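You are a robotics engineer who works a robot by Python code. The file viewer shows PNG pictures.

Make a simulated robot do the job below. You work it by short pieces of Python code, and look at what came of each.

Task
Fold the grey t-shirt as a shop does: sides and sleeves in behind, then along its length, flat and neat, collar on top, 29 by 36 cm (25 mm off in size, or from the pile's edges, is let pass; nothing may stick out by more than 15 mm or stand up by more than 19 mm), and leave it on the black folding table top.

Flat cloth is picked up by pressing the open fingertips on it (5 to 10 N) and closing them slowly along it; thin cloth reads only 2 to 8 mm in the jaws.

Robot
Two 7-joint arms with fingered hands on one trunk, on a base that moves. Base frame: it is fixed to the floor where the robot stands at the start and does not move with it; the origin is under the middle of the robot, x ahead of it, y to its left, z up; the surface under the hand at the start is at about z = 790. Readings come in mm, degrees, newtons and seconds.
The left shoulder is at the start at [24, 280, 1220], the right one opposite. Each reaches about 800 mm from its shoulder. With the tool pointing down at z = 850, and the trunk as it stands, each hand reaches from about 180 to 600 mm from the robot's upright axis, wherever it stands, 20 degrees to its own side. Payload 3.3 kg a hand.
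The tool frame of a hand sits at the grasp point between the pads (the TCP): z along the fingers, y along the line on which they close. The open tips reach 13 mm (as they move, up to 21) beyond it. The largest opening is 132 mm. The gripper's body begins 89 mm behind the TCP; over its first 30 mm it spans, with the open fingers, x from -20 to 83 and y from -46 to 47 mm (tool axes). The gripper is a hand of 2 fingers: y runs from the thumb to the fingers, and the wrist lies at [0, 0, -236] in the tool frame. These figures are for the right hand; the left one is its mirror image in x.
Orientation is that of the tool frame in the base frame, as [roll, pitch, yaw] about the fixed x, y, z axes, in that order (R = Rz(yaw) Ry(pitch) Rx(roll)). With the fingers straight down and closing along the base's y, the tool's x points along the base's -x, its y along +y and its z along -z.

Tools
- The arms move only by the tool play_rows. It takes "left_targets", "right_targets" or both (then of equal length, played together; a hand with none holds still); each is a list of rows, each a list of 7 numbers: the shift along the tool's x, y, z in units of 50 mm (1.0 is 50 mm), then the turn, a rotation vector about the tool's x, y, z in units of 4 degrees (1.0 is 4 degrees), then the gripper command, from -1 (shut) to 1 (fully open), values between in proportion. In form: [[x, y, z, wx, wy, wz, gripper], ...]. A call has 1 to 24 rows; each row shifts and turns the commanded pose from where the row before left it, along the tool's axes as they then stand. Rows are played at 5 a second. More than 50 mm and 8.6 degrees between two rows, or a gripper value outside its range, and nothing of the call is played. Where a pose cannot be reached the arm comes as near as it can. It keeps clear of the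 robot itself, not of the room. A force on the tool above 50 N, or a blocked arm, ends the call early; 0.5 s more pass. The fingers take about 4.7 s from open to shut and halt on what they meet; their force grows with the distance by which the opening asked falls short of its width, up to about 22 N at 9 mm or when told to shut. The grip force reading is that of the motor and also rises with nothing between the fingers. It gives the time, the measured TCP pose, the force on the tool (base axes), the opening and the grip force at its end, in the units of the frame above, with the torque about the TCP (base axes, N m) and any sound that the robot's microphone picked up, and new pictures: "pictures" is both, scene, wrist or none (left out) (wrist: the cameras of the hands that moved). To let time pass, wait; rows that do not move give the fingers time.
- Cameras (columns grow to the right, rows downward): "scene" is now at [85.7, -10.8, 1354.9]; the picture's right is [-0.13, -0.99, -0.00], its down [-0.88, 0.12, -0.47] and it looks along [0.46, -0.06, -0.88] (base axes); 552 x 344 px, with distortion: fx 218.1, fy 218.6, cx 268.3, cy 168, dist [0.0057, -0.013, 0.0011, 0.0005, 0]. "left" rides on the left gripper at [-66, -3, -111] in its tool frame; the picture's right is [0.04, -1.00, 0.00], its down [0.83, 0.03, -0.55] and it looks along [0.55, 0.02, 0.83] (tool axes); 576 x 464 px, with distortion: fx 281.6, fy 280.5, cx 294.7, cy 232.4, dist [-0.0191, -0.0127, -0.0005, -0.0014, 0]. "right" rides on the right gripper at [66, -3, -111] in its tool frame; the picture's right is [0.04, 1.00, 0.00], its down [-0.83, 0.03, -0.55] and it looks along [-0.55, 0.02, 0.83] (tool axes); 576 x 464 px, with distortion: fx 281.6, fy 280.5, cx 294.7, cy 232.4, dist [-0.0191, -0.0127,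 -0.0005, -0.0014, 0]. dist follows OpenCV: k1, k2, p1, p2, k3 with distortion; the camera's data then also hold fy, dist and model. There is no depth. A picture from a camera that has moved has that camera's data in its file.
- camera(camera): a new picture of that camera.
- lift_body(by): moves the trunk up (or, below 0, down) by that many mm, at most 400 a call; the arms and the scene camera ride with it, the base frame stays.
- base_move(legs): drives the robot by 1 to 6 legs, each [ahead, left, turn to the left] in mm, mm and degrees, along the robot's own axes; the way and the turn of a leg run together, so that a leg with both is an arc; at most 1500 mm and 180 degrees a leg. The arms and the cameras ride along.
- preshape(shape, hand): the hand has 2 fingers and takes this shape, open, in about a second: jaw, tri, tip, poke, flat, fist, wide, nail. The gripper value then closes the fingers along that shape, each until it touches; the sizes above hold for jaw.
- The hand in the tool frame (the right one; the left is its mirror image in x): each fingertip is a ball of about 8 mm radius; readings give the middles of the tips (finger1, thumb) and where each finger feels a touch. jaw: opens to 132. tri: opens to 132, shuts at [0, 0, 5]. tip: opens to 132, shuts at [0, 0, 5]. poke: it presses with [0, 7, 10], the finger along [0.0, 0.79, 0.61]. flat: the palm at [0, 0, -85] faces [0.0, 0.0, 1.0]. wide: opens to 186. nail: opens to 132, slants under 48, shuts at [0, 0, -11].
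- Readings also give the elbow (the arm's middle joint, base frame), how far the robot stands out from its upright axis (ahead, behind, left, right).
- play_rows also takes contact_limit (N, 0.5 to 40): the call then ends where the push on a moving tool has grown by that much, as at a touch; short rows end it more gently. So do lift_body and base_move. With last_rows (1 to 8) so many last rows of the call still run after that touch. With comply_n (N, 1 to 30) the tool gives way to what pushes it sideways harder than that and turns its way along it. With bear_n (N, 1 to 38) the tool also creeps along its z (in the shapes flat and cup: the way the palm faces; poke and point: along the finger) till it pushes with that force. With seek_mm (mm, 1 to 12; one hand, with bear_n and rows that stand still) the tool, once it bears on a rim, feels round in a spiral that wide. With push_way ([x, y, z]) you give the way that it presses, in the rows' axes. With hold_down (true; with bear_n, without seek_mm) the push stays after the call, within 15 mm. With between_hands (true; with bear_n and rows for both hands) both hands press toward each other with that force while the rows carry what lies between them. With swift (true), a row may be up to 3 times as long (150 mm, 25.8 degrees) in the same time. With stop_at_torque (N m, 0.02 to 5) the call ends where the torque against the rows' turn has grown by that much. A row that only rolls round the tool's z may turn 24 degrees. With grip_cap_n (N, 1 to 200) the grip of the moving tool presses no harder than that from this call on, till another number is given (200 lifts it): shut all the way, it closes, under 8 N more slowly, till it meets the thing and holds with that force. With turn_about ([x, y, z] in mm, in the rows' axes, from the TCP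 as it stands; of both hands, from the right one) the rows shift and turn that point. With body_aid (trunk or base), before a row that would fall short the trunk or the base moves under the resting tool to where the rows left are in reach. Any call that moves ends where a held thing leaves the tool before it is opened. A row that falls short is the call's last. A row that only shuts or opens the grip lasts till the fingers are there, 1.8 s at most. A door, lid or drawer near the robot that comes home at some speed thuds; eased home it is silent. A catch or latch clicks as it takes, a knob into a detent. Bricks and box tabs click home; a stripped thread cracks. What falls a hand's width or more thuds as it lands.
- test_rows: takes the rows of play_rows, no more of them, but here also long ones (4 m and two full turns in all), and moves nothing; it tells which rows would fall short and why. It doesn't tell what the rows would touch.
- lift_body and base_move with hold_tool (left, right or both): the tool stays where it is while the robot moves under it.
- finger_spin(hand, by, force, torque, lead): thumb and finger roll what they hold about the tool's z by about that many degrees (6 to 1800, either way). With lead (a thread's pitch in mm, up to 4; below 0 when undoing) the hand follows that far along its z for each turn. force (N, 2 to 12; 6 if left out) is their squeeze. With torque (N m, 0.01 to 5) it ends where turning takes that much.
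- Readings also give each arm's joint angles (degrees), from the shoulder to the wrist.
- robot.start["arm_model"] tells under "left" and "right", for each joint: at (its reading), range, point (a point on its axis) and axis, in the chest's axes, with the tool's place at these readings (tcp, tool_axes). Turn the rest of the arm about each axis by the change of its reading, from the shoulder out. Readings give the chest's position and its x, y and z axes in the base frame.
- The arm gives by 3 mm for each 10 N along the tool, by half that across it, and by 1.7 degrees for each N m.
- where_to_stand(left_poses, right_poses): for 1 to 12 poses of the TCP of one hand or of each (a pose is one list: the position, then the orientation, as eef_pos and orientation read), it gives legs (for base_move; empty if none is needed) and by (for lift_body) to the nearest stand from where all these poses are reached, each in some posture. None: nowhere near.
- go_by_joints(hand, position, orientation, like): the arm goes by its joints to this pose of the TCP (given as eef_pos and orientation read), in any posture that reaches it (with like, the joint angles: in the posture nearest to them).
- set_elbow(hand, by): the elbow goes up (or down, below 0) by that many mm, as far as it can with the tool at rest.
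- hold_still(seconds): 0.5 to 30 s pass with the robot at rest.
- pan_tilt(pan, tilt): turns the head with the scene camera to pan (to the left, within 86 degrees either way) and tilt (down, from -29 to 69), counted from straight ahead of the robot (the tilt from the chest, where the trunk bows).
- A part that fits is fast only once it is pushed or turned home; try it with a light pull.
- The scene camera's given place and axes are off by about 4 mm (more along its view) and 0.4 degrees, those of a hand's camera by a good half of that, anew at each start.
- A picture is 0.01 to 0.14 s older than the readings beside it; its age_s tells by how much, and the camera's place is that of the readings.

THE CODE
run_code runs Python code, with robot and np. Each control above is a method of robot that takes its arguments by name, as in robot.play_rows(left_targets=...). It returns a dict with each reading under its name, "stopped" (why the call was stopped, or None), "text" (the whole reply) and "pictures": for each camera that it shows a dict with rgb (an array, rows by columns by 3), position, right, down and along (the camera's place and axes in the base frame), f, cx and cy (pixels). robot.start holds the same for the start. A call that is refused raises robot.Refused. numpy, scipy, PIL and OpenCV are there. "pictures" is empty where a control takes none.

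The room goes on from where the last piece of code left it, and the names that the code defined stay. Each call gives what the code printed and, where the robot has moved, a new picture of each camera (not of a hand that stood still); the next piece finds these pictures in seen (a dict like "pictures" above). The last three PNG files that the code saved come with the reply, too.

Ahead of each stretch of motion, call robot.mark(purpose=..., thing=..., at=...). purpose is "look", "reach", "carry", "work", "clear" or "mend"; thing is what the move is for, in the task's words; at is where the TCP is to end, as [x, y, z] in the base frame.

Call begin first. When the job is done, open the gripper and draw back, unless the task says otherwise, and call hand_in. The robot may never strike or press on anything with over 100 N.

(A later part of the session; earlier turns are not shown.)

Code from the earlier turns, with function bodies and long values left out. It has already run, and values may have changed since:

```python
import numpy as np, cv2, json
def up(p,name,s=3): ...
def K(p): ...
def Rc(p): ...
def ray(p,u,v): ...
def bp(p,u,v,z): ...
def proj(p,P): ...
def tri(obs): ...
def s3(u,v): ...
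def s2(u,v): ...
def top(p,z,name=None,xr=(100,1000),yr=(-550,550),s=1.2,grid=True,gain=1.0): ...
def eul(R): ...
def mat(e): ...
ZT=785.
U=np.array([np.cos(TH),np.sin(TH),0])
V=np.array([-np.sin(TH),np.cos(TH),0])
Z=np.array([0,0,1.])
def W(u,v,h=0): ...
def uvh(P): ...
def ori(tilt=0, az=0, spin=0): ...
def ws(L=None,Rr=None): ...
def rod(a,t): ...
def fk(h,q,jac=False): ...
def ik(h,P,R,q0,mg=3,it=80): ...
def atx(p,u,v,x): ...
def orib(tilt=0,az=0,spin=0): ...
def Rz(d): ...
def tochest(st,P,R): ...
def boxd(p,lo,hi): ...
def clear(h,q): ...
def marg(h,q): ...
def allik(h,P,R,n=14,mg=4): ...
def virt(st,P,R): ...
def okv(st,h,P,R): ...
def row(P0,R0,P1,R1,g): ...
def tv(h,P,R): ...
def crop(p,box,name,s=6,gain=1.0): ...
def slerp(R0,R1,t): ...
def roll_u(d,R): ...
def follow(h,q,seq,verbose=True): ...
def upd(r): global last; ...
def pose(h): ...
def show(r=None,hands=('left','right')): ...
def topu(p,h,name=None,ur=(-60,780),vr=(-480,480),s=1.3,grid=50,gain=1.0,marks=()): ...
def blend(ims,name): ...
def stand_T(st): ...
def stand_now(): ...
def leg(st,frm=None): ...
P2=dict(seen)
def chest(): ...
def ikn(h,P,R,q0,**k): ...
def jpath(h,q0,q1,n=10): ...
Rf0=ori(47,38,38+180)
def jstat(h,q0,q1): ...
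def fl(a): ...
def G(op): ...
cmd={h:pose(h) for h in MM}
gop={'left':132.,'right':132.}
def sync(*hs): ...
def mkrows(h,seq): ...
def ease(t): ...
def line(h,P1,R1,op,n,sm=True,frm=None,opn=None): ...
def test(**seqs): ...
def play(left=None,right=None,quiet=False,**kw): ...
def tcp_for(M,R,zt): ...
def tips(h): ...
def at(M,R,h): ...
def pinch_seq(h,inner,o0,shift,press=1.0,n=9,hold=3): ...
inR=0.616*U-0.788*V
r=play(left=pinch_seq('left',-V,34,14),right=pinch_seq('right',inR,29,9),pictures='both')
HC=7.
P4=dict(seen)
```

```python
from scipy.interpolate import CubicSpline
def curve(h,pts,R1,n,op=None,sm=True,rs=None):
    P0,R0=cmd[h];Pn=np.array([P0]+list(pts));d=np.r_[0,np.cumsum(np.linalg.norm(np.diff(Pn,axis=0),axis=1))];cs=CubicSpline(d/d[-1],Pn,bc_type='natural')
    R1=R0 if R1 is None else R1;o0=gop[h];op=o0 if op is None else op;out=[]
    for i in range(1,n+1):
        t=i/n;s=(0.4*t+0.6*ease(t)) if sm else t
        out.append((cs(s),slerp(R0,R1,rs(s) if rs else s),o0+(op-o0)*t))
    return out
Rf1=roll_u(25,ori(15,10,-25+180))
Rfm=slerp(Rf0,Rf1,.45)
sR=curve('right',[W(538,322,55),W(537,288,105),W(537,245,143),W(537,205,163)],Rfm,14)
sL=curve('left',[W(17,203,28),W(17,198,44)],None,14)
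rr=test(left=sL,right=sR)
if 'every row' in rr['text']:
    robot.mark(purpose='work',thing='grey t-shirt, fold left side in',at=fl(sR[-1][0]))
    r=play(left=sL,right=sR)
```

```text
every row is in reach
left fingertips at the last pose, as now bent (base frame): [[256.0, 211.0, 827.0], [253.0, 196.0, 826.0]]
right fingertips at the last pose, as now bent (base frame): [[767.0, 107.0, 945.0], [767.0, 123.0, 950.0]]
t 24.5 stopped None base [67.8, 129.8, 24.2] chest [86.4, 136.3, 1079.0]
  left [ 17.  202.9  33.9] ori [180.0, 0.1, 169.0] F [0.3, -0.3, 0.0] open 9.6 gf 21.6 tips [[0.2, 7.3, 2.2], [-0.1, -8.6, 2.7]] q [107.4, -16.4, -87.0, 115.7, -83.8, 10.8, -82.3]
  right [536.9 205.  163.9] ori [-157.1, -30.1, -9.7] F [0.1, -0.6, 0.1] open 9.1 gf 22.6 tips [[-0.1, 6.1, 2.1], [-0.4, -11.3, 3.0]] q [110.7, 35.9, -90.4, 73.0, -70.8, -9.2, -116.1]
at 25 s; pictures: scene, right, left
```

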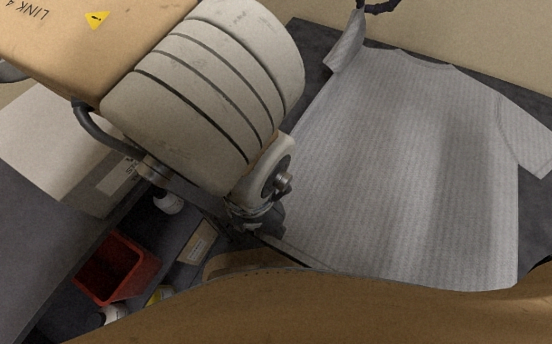

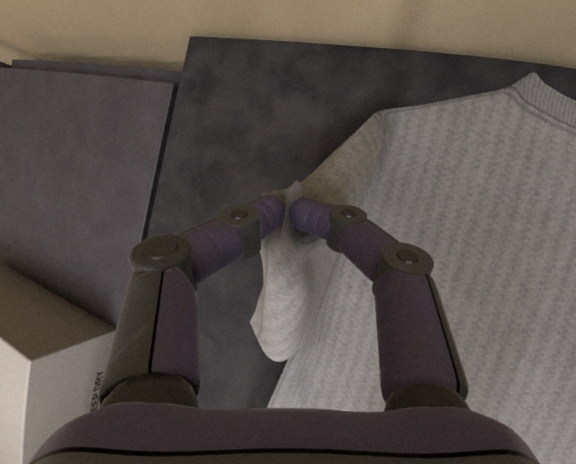

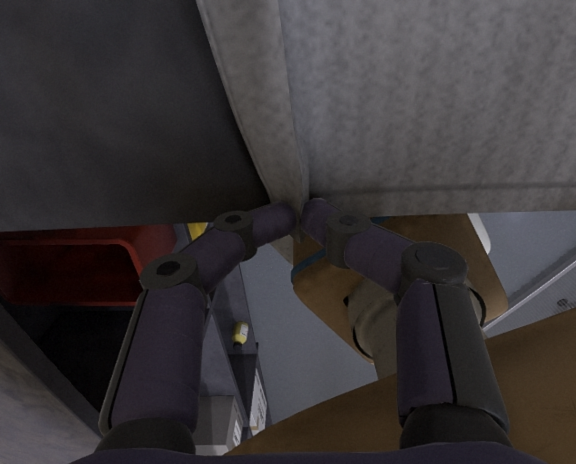

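```python
s0=stand_now();stB=(s0[0],s0[1]-125,s0[2],-140)
robot.mark(purpose='work',thing='grey t-shirt, fold left side in',at=fl(W(537,80,164)))
r=upd(robot.base_move(legs=[leg(stB)],hold_tool='left'));show();print(np.array(stand_now()));sync()
print([l for l in r['text'].split('\n')[-3:]])
```

```text
t 27.6 stopped None base [43.9, 9.1, 24.1] chest [63.3, 13.9, 1079.0]
  left [ 17.8 202.2  33.9] ori [179.9, 0.1, 168.9] F [0.2, -0.4, 0.0] open 9.6 gf 21.6 tips [[0.2, 7.3, 2.2], [-0.1, -8.6, 2.7]] q [106.0, 8.0, -89.7, 125.0, -84.8, 10.4, -97.9]
  right [537.5  78.7 163.5] ori [-157.1, -30.1, -9.9] F [0.1, -0.4, 0.1] open 9.1 gf 21.9 tips [[-0.1, 6.1, 2.1], [-0.4, -11.3, 3.0]] q [110.7, 35.9, -90.4, 73.0, -70.8, -9.2, -116.1]
[-152.7  -32.4   35.  -140.3]
['chest position: [63.3, 13.9, 1079.0]', 'chest axes: [[0.9096, 0.4087, -0.0747], [-0.4097, 0.9122, 0.0018], [0.0688, 0.029, 0.9972]]', 'head pan, tilt: [-7.6, 61.9]']
at 28 s; pictures: scene, right
```

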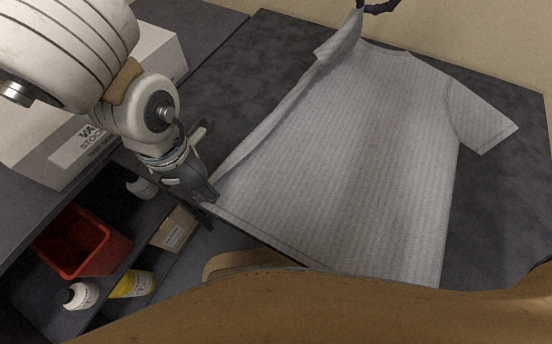

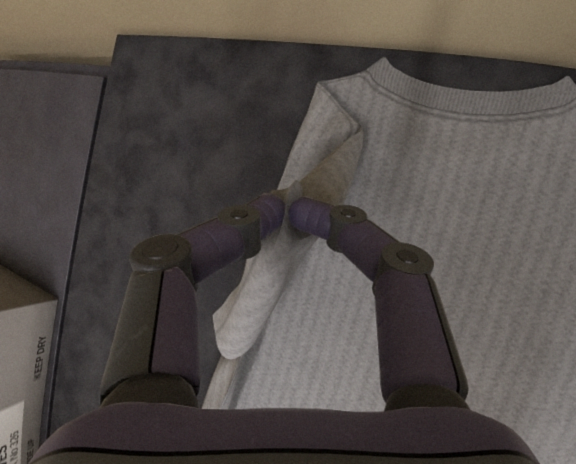

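```python
P5={k:robot.camera(camera=k)['pictures'][k] for k in ('scene','left','right')}
topu(P5['scene'],HC-2,'t1.png',(-60,760),(-480,480),1.3,50)
topu(P5['right'],HC-2,'t2.png',(300,760),(-200,480),1.8,20)
up(P5['left'],'l.png',2)
```

```text
at 29 s; pictures: t1.png, t2.png, l.png
```

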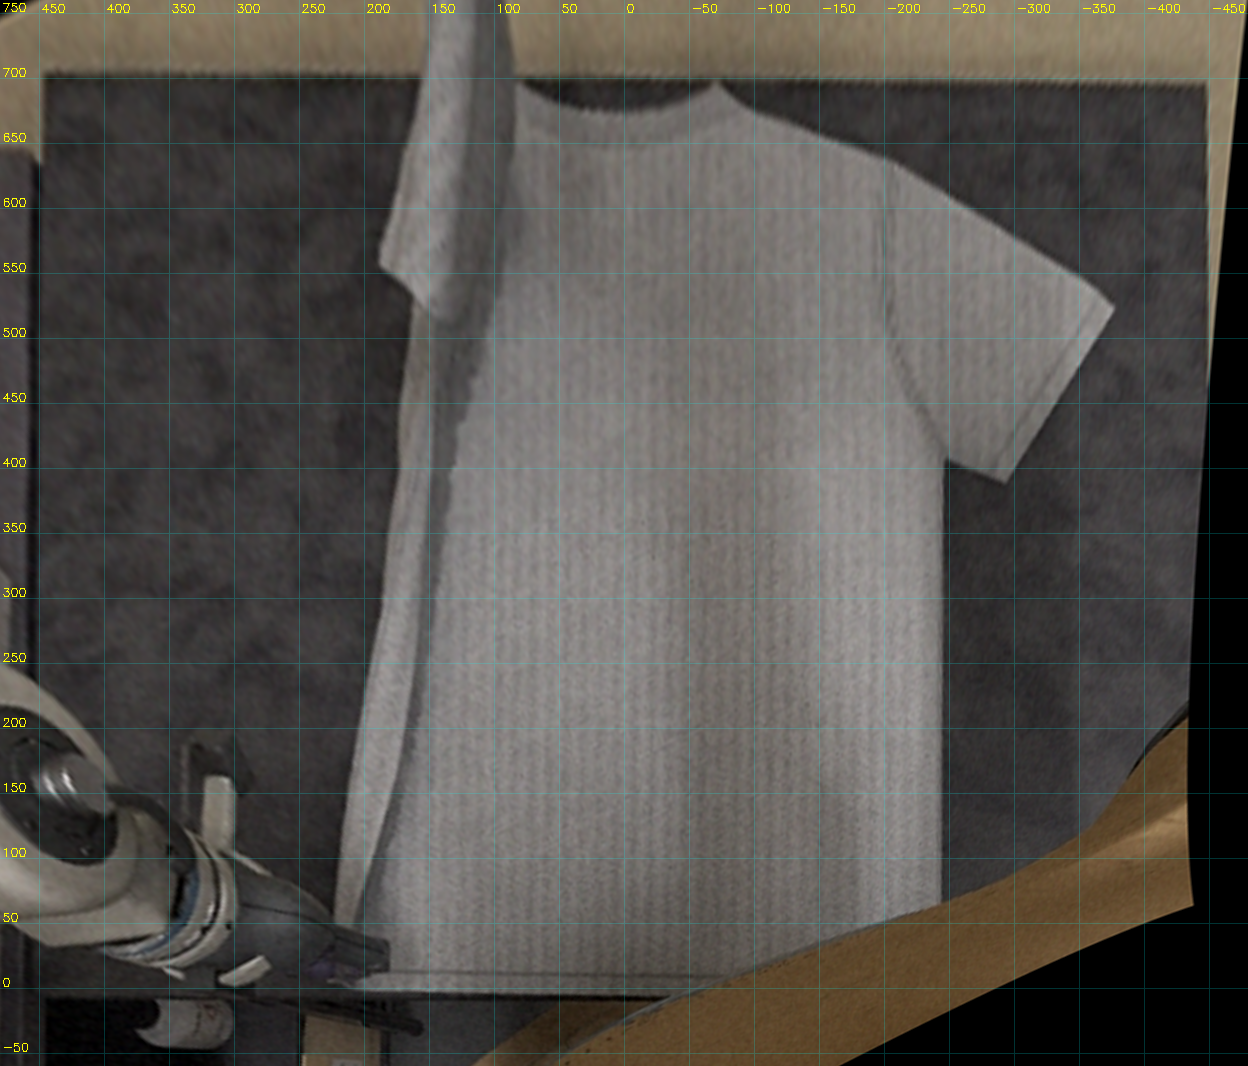

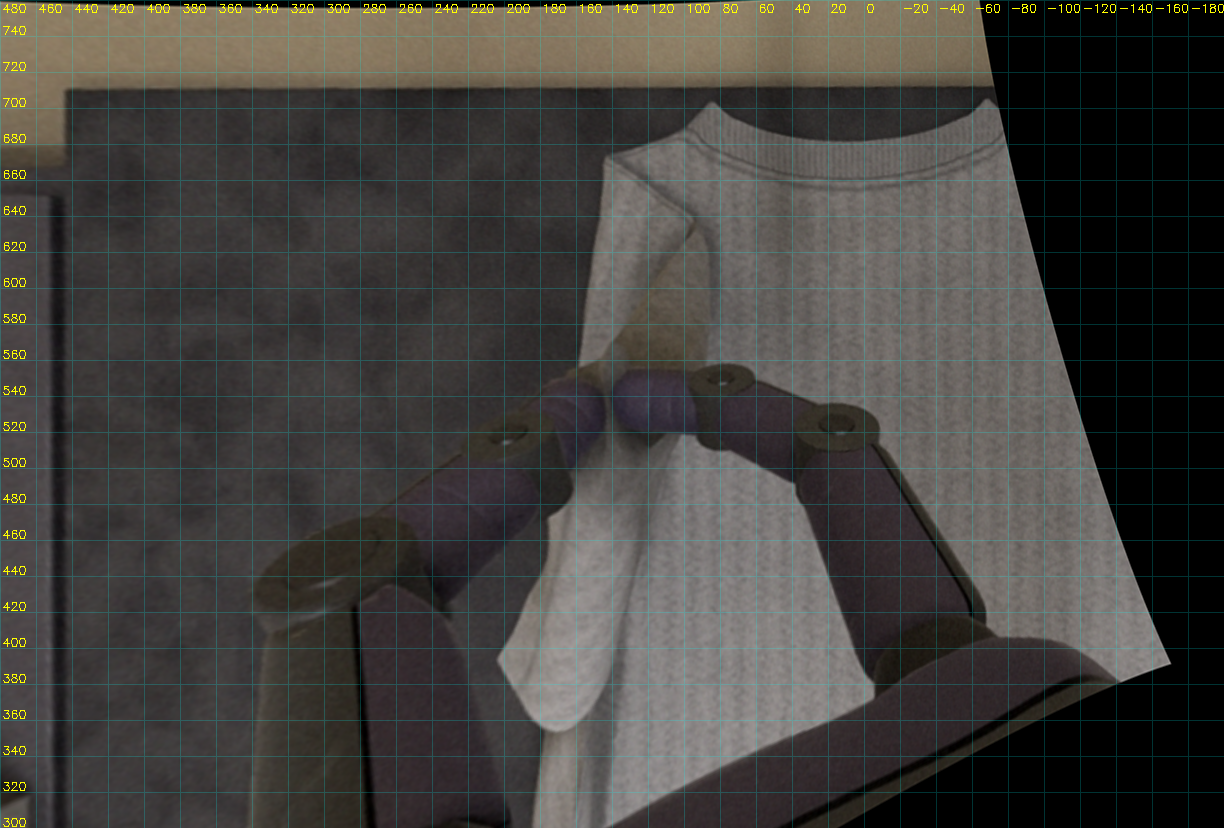

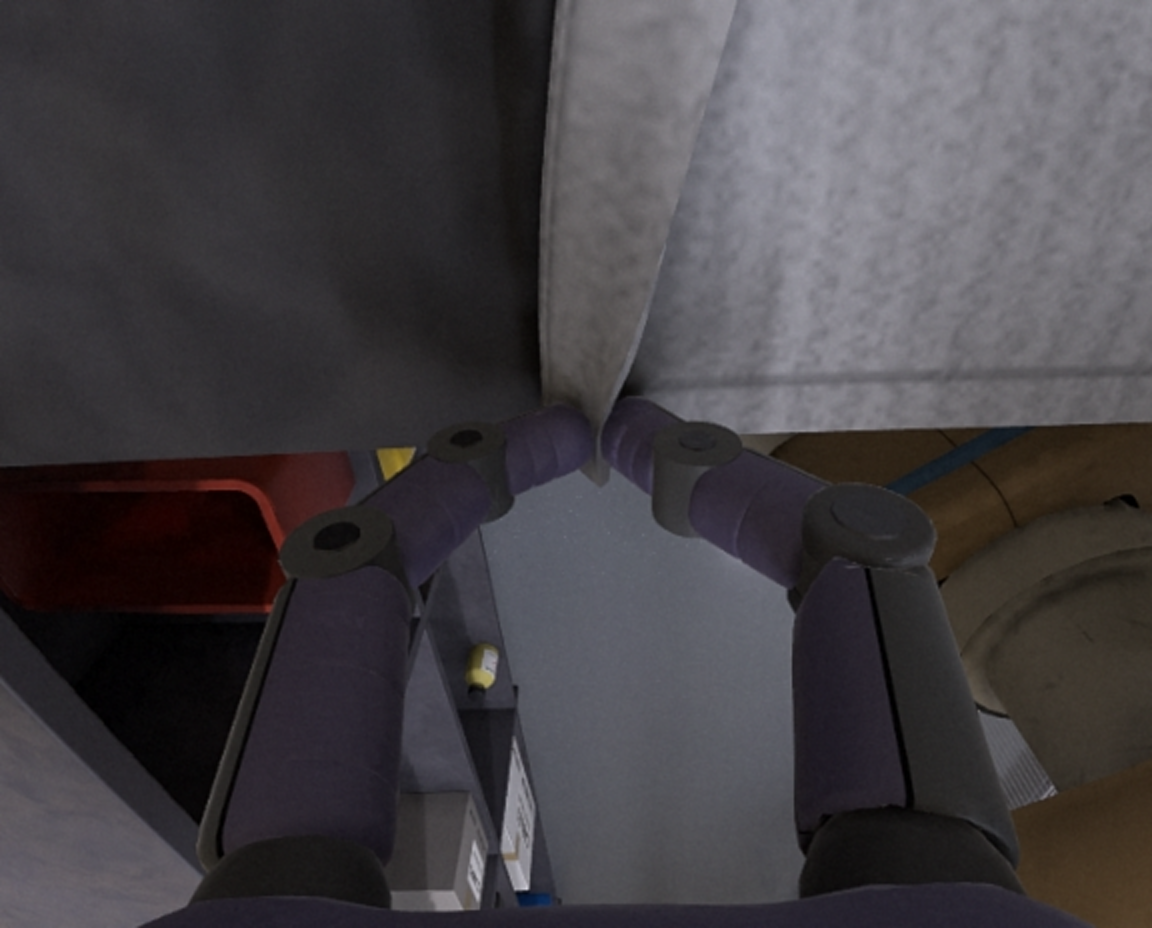

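```python
P,R=pose('right');pc=P5['right']
for px in ((238,214),(348,213),(157,250),(407,257)):
    o=R.T@(pc['position']-P);d=R.T@ray(pc,*px);print(px,o+d*(11-o[0])/d[0])
Rf1=roll_u(20,ori(15,10,-25+180))
sR=curve('right',[W(538,35,135),W(539,-5,85),W(540,-29,32)],Rf1,16)
sL=curve('left',[W(17,185,52),W(17,150,62),W(17,118,52),W(17,101,32)],None,16)
rr=test(left=sL,right=sR)
```

```text
(238, 214) [ 11.  -23.  -15.4]
(348, 213) [ 11.   20.8 -11.2]
(157, 250) [ 11.  -44.5 -40. ]
(407, 257) [ 11.   35.9 -39.2]
every row is in reach
left fingertips at the last pose, as now bent (base frame): [[237.0, 115.0, 815.0], [234.0, 99.0, 814.0]]
right fingertips at the last pose, as now bent (base frame): [[722.0, -123.0, 813.0], [732.0, -110.0, 820.0]]
at 29 s; pictures: scene
```

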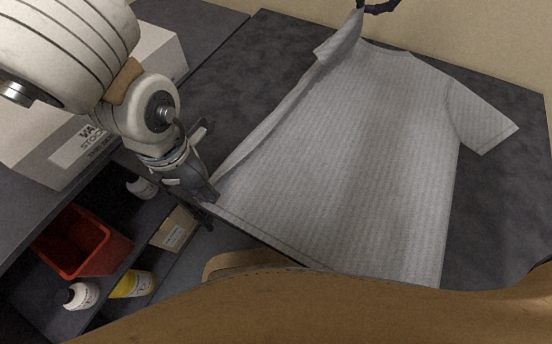

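```python
Rf1=roll_u(28,ori(15,10,-25+180))
sR=curve('right',[W(538,35,135),W(539,-5,85),W(540,-29,34)],Rf1,16)
robot.mark(purpose='work',thing='grey t-shirt, fold left side in',at=fl(sR[-1][0]))
r=play(left=sL,right=sR,pictures='both')
P6=r['pictures']
topu(P6['scene'],HC-2,'t1.png',(-60,760),(-480,480),1.3,50)
topu(P6['right'],HC,'t2.png',(380,760),(-200,300),2,20)
```

```text
t 32.2 stopped None base [44.0, 9.3, 24.1] chest [63.3, 13.5, 1079.5]
  left [ 16.8 101.1  32.1] ori [179.9, 0.1, 168.9] F [0.4, -0.2, 0.1] open 9.6 gf 21.9 tips [[0.2, 7.3, 2.2], [-0.1, -8.6, 2.7]] q [117.6, -12.1, -96.5, 120.1, -68.5, 13.9, -81.8]
  right [539.9 -28.7  34. ] ori [-146.3, 0.7, -39.3] F [0.3, -0.3, 0.5] open 9.1 gf 22.8 tips [[-0.1, 6.1, 2.1], [-0.4, -11.3, 3.0]] q [90.1, 57.0, -83.3, 77.1, -59.3, 1.6, -96.7]
at 32 s; pictures: scene, right, left, t1.png, t2.png
```

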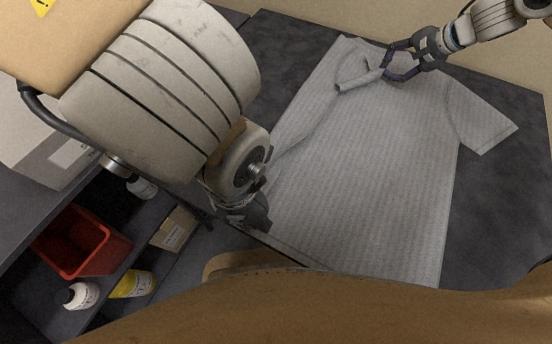

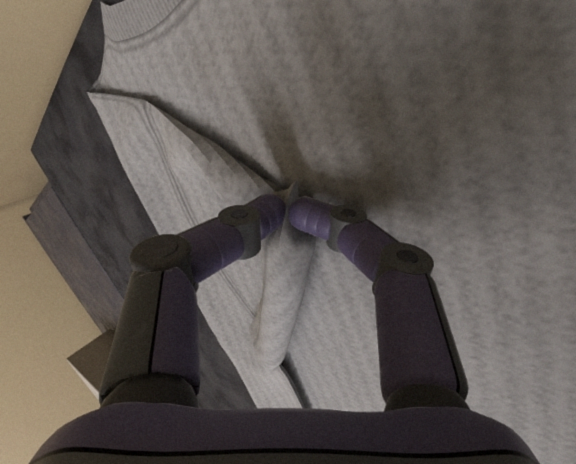

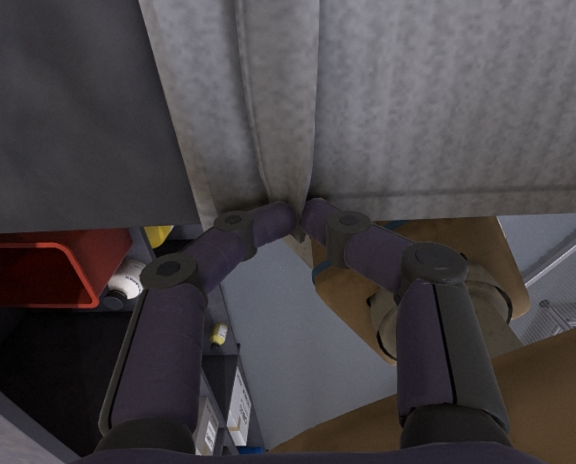

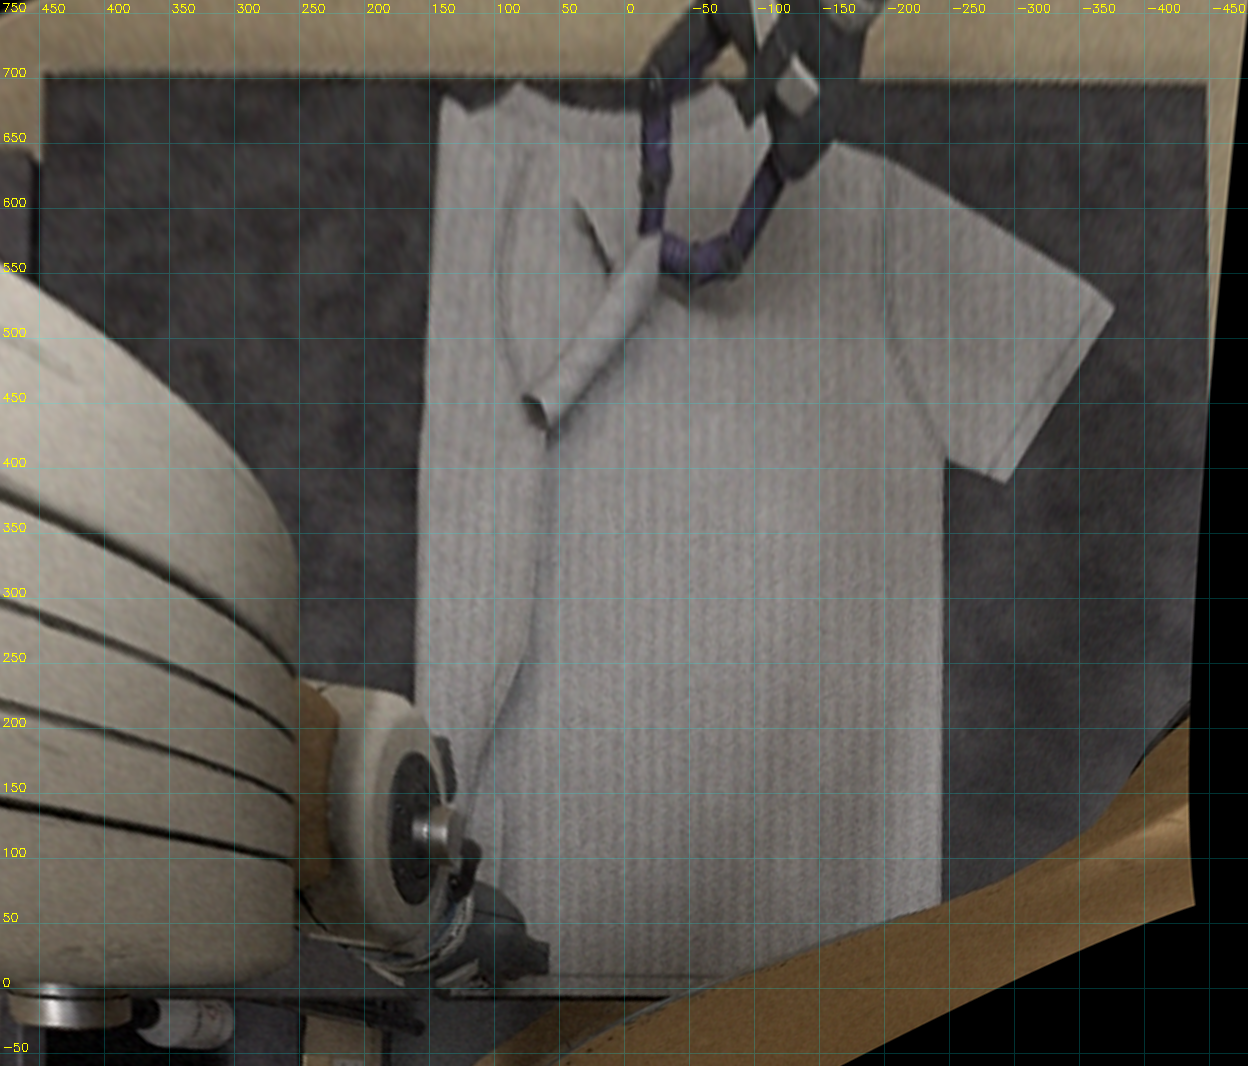

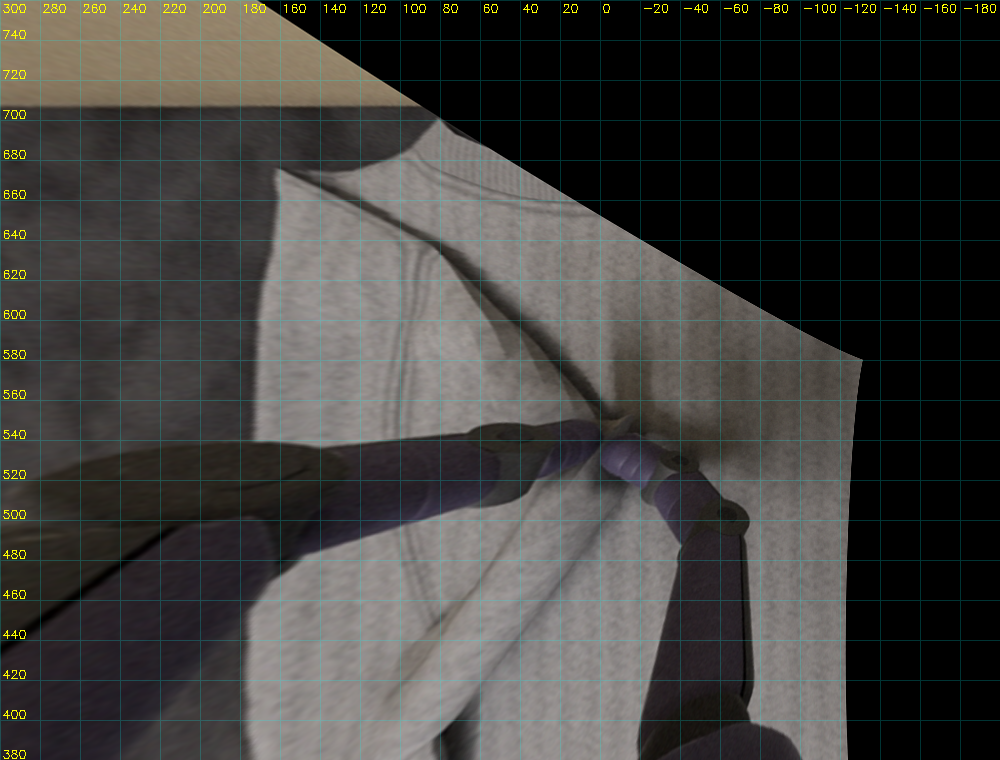

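```python
for h in (6,12,18):
    print(h,[uvh(bp(P6['left'],*px,ZT+h))[:2] for px in ((140,0),(170,110),(202,224),(243,30),(318,30))])
X,e=tri([(P6['right'],88,93),(P6['scene'],342,33.5)]);print('shoulder corner',uvh(X),e)
X,e=tri([(P6['right'],101,1),(P6['scene'],358.5,37)]);print('neck',uvh(X),e)
crop(P6['scene'],(230,15,450,240),'c1.png',5,1.2)
crop(P6['right'],(60,60,380,420),'c2.png',3,1.2)
crop(P6['left'],(120,0,420,280),'c3.png',4,1.2)
```

```text
6 [array([102.9, 157.8]), array([ 62.1, 156.9]), array([  0.5, 155.9]), array([ 90.7, 119.3]), array([89.4, 89.3])]
12 [array([102. , 155.3]), array([ 63.1, 154.4]), array([  4.1, 153.4]), array([ 90.4, 118.4]), array([89.1, 89.7])]
18 [array([101.2, 152.7]), array([ 64. , 151.9]), array([  7.7, 150.9]), array([ 90.1, 117.5]), array([88.9, 90.1])]
shoulder corner [663.2 131.7  18.9] [array([1. , 0.2]), array([ 0.1, -0.2])]
neck [701.8  83.3   2.5] [array([3.9, 1.3]), array([ 0.2, -0.8])]
at 32 s; pictures: c1.png, c2.png, c3.png
```

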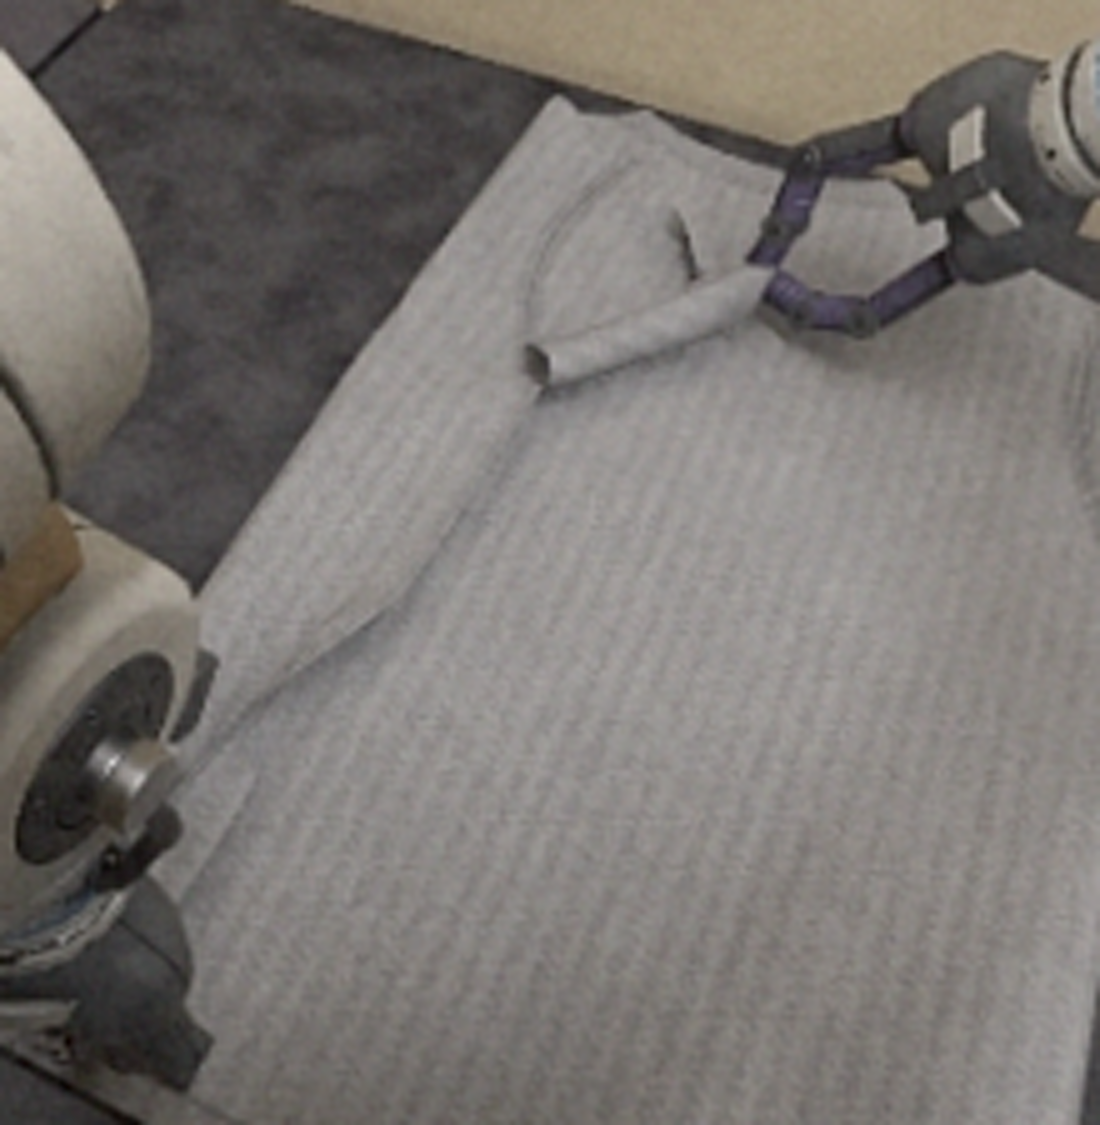

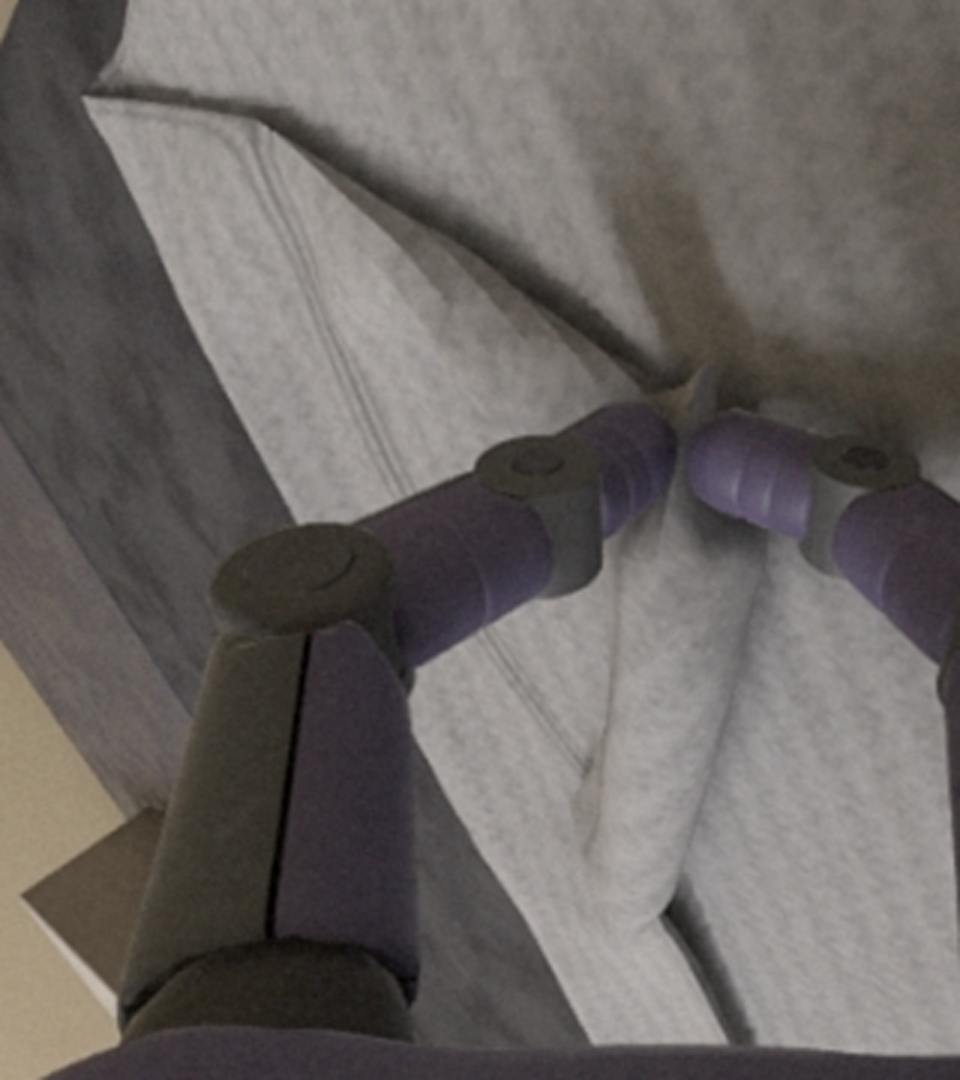

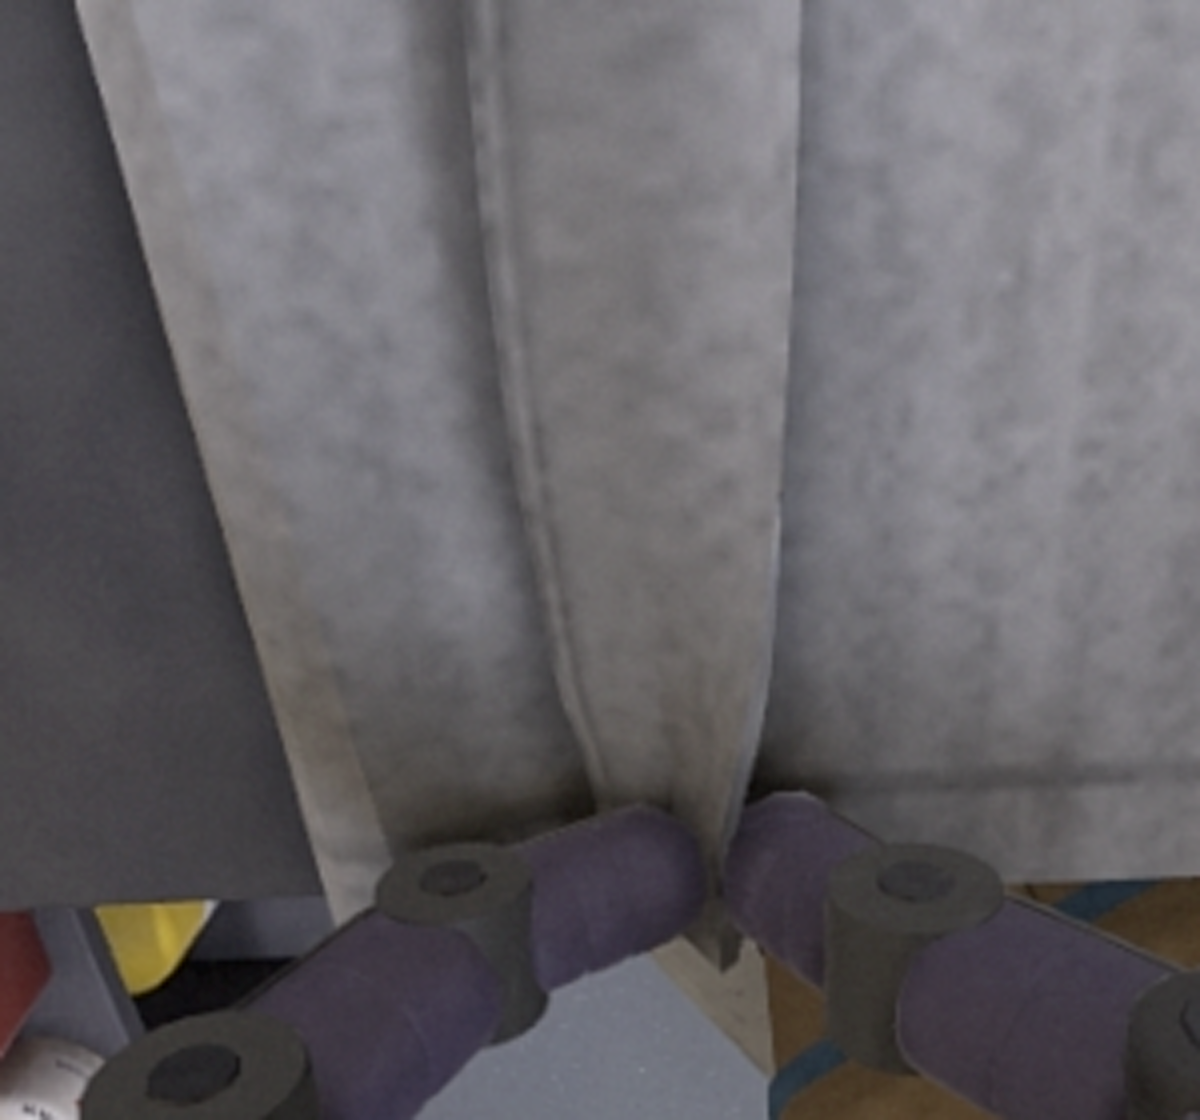

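```python
sR=line('right',W(545,-53,30),None,None,5)
sL=line('left',W(17,81,30),None,None,5)
rr=test(left=sL,right=sR)
robot.mark(purpose='work',thing='grey t-shirt, fold left side in',at=fl(sR[-1][0]))
r=play(left=sL,right=sR,pictures='both')
P7=r['pictures']
topu(P7['scene'],HC+3,'t1.png',(-60,760),(-480,480),1.3,50)
for h in (12,): print(h,[uvh(bp(P7['left'],*px,ZT+h))[:2] for px in ((140,0),(170,110),(202,224))])
```

```text
every row is in reach
left fingertips at the last pose, as now bent (base frame): [[233.0, 95.0, 813.0], [230.0, 80.0, 812.0]]
right fingertips at the last pose, as now bent (base frame): [[723.0, -146.0, 810.0], [732.0, -135.0, 819.0]]
t 34.4 stopped None base [44.0, 9.3, 24.1] chest [63.3, 13.4, 1079.1]
  left [16.6 81.3 30.6] ori [179.9, 0.1, 168.9] F [0.4, -0.3, -0.3] open 9.6 gf 22.1 tips [[0.2, 7.3, 2.2], [-0.1, -8.6, 2.7]] q [111.3, -15.6, -90.8, 117.0, -77.5, 11.9, -81.5]
  right [544.5 -52.3  29.6] ori [-146.3, 0.6, -39.3] F [0.1, -0.5, 0.1] open 9.1 gf 22.0 tips [[-0.1, 6.1, 2.1], [-0.4, -11.3, 3.0]] q [89.5, 60.0, -83.4, 77.1, -58.8, 3.3, -99.3]
12 [array([101.4, 134.7]), array([ 62.9, 133.8]), array([  4.6, 132.9])]
at 34 s; pictures: scene, right, left, t1.png
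```

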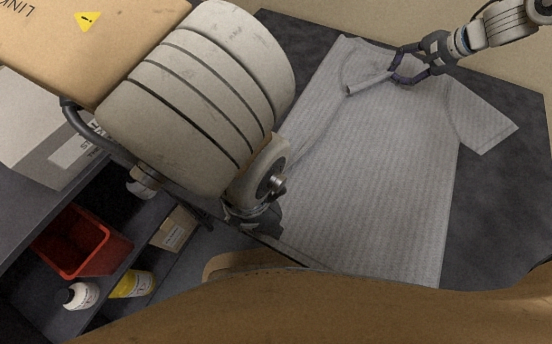

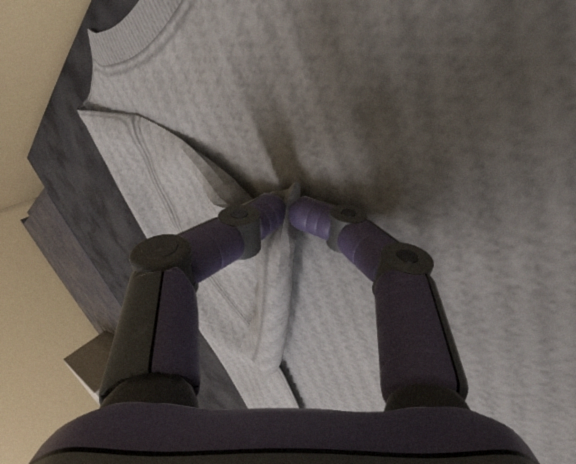

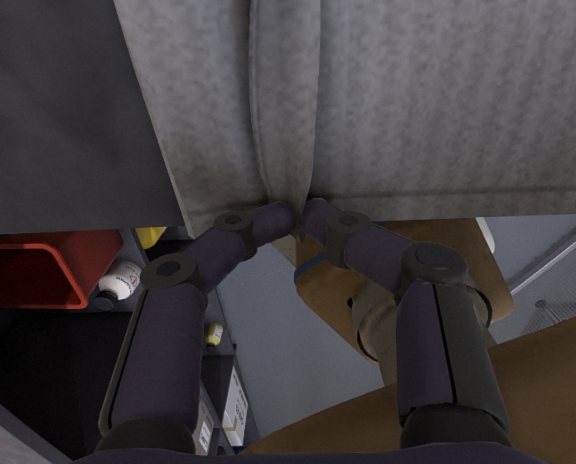

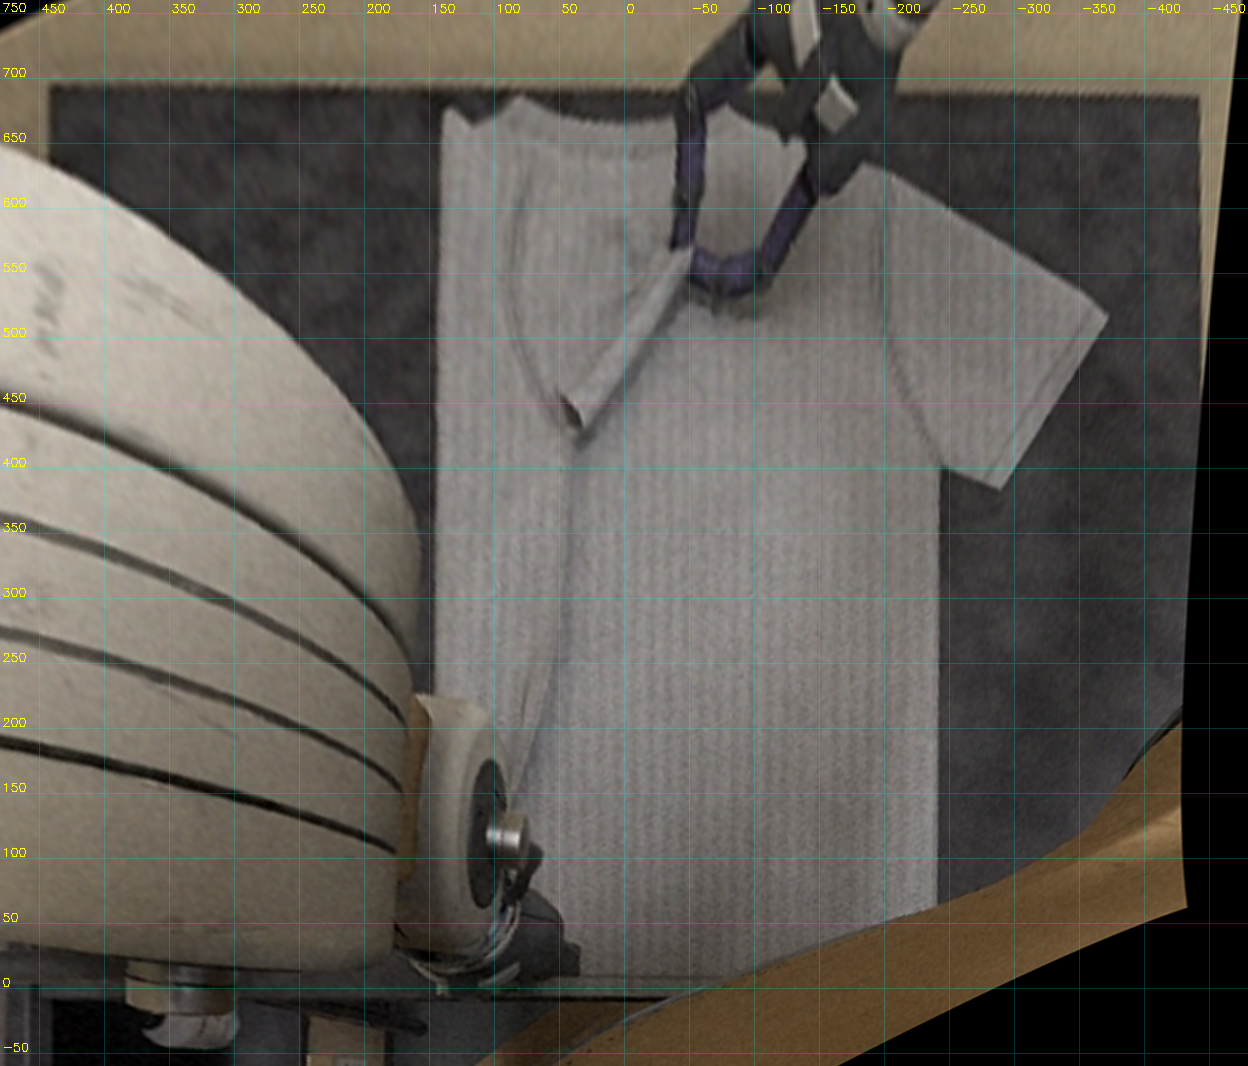

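```python
def chain(h,*parts):
    # parts: (P,R,op,n[,sm])
    frm=(*cmd[h],gop[h]);out=[]
    for pt in parts:
        s=line(h,pt[0],pt[1],pt[2],pt[3],sm=(pt[4] if len(pt)>4 else False),frm=frm);out+=s;frm=s[-1]
    return out
sL=chain('left',(W(17,81,33),None,24,5),(W(25,88,50),None,36,3),(W(90,105,130),None,36,7,True))
sR=chain('right',(W(544,-55,35),None,24,5),(W(540,-62,58),None,36,3),(W(470,-130,140),ori(10,0,170),36,7,True))
rr=test(left=sL,right=sR)
robot.mark(purpose='clear',thing='grey t-shirt, left side',at=fl(sR[-1][0]))
r=play(left=sL,right=sR,pictures='both')
P8=r['pictures']
topu(P8['scene'],HC,'t1.png',(-60,760),(-480,480),1.3,50)
```

```text
every row is in reach
left fingertips at the last pose, as now bent (base frame): [[309.0, 105.0, 914.0], [306.0, 89.0, 913.0]]
right fingertips at the last pose, as now bent (base frame): [[635.0, -210.0, 923.0], [641.0, -194.0, 923.0]]
t 38.2 stopped None base [44.0, 9.3, 24.1] chest [63.1, 13.7, 1078.0]
  left [ 89.9 104.8 130.9] ori [179.9, 0.0, 168.9] F [-0.2, -0.1, -0.1] open 33.6 gf 0.0 tips [[-0.8, 26.2, 5.5], [0.0, -25.9, 4.8]] q [133.1, -12.7, -95.4, 96.5, -69.8, 35.6, -101.3]
  right [ 470.  -130.9  140.8] ori [-178.2, -9.8, -21.2] F [0.2, -0.2, 0.3] open 35.5 gf 0.1 tips [[-0.6, 26.2, 5.0], [-0.5, -26.7, 5.1]] q [136.6, 44.8, -126.5, 86.6, -84.1, 19.3, -100.4]
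at 38 s; pictures: scene, right, left, t1.png
```

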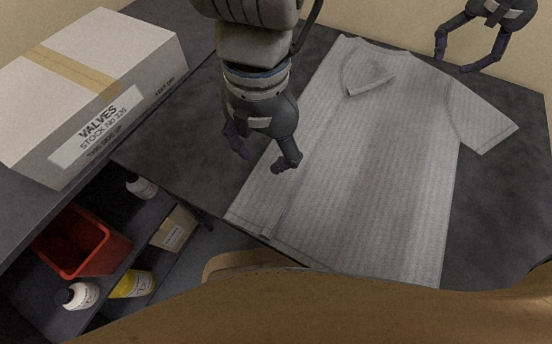

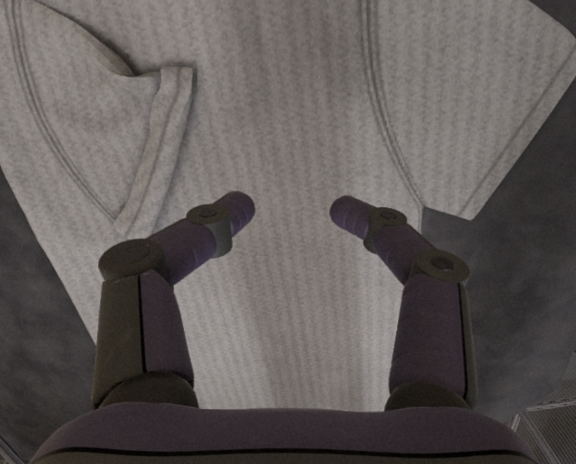

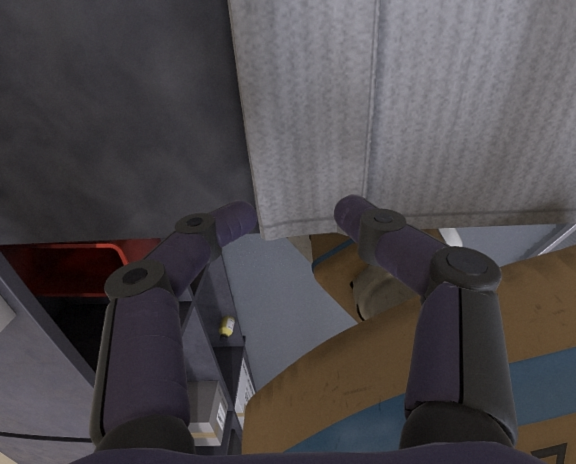

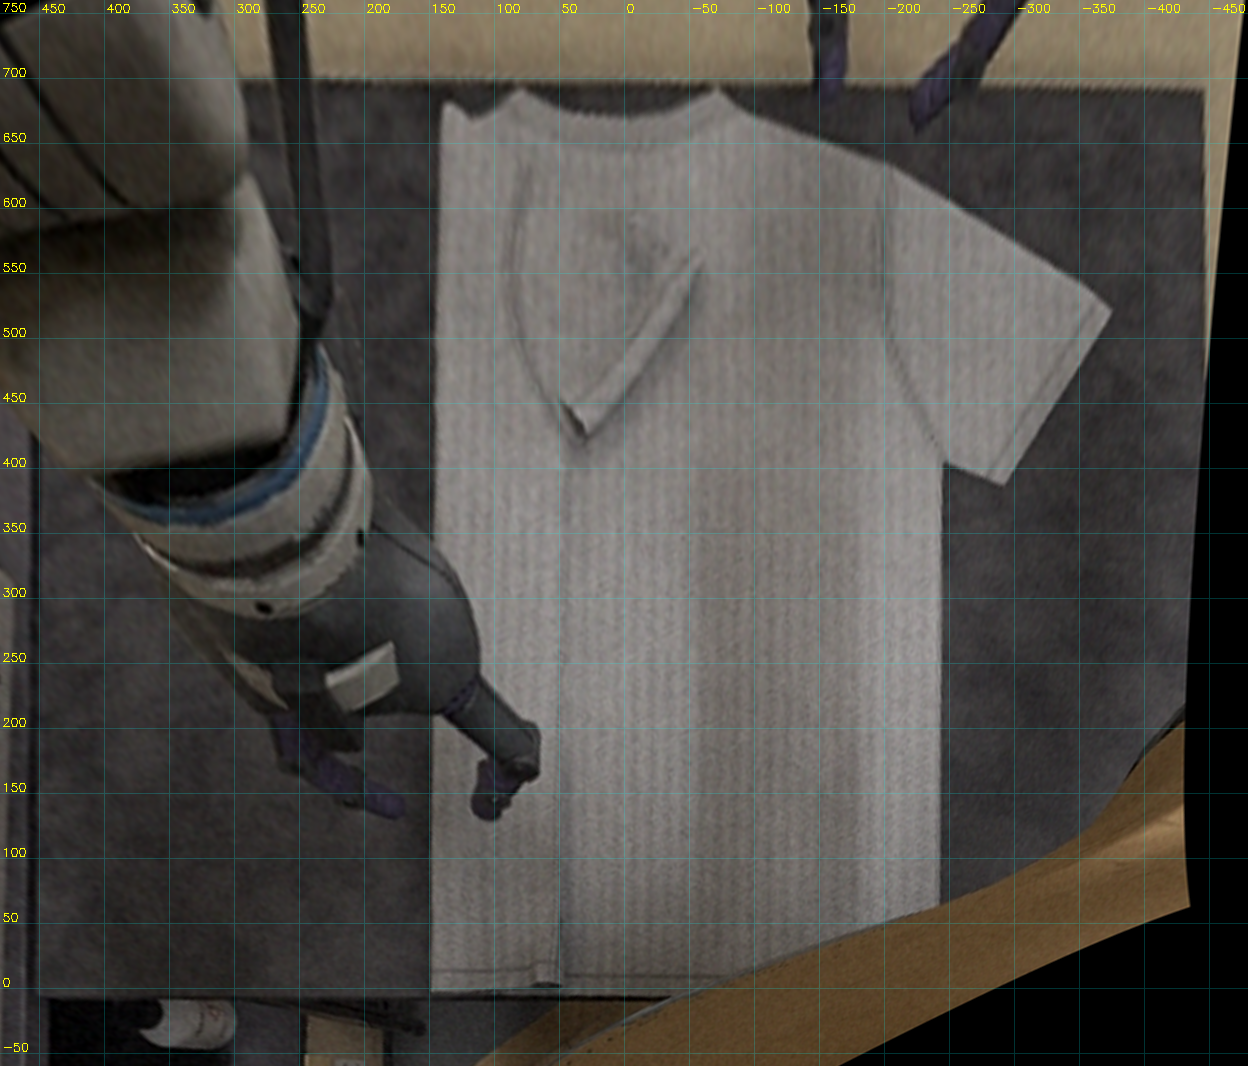

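```python
crop(P8['right'],(0,0,260,280),'c1.png',4,1.2)
crop(P8['scene'],(320,25,420,115),'c2.png',11,1.2)
crop(P8['left'],(220,120,460,260),'c3.png',5,1.2)
print(P8['right']['position'],uvh(P8['right']['position']),uvh(P8['scene']['position']))
```

```text
[ 680.1 -223.  1046.7] [ 515.9 -140.   261.7] [-62.2  15.8 428. ]
at 38 s; pictures: c1.png, c2.png, c3.png
```

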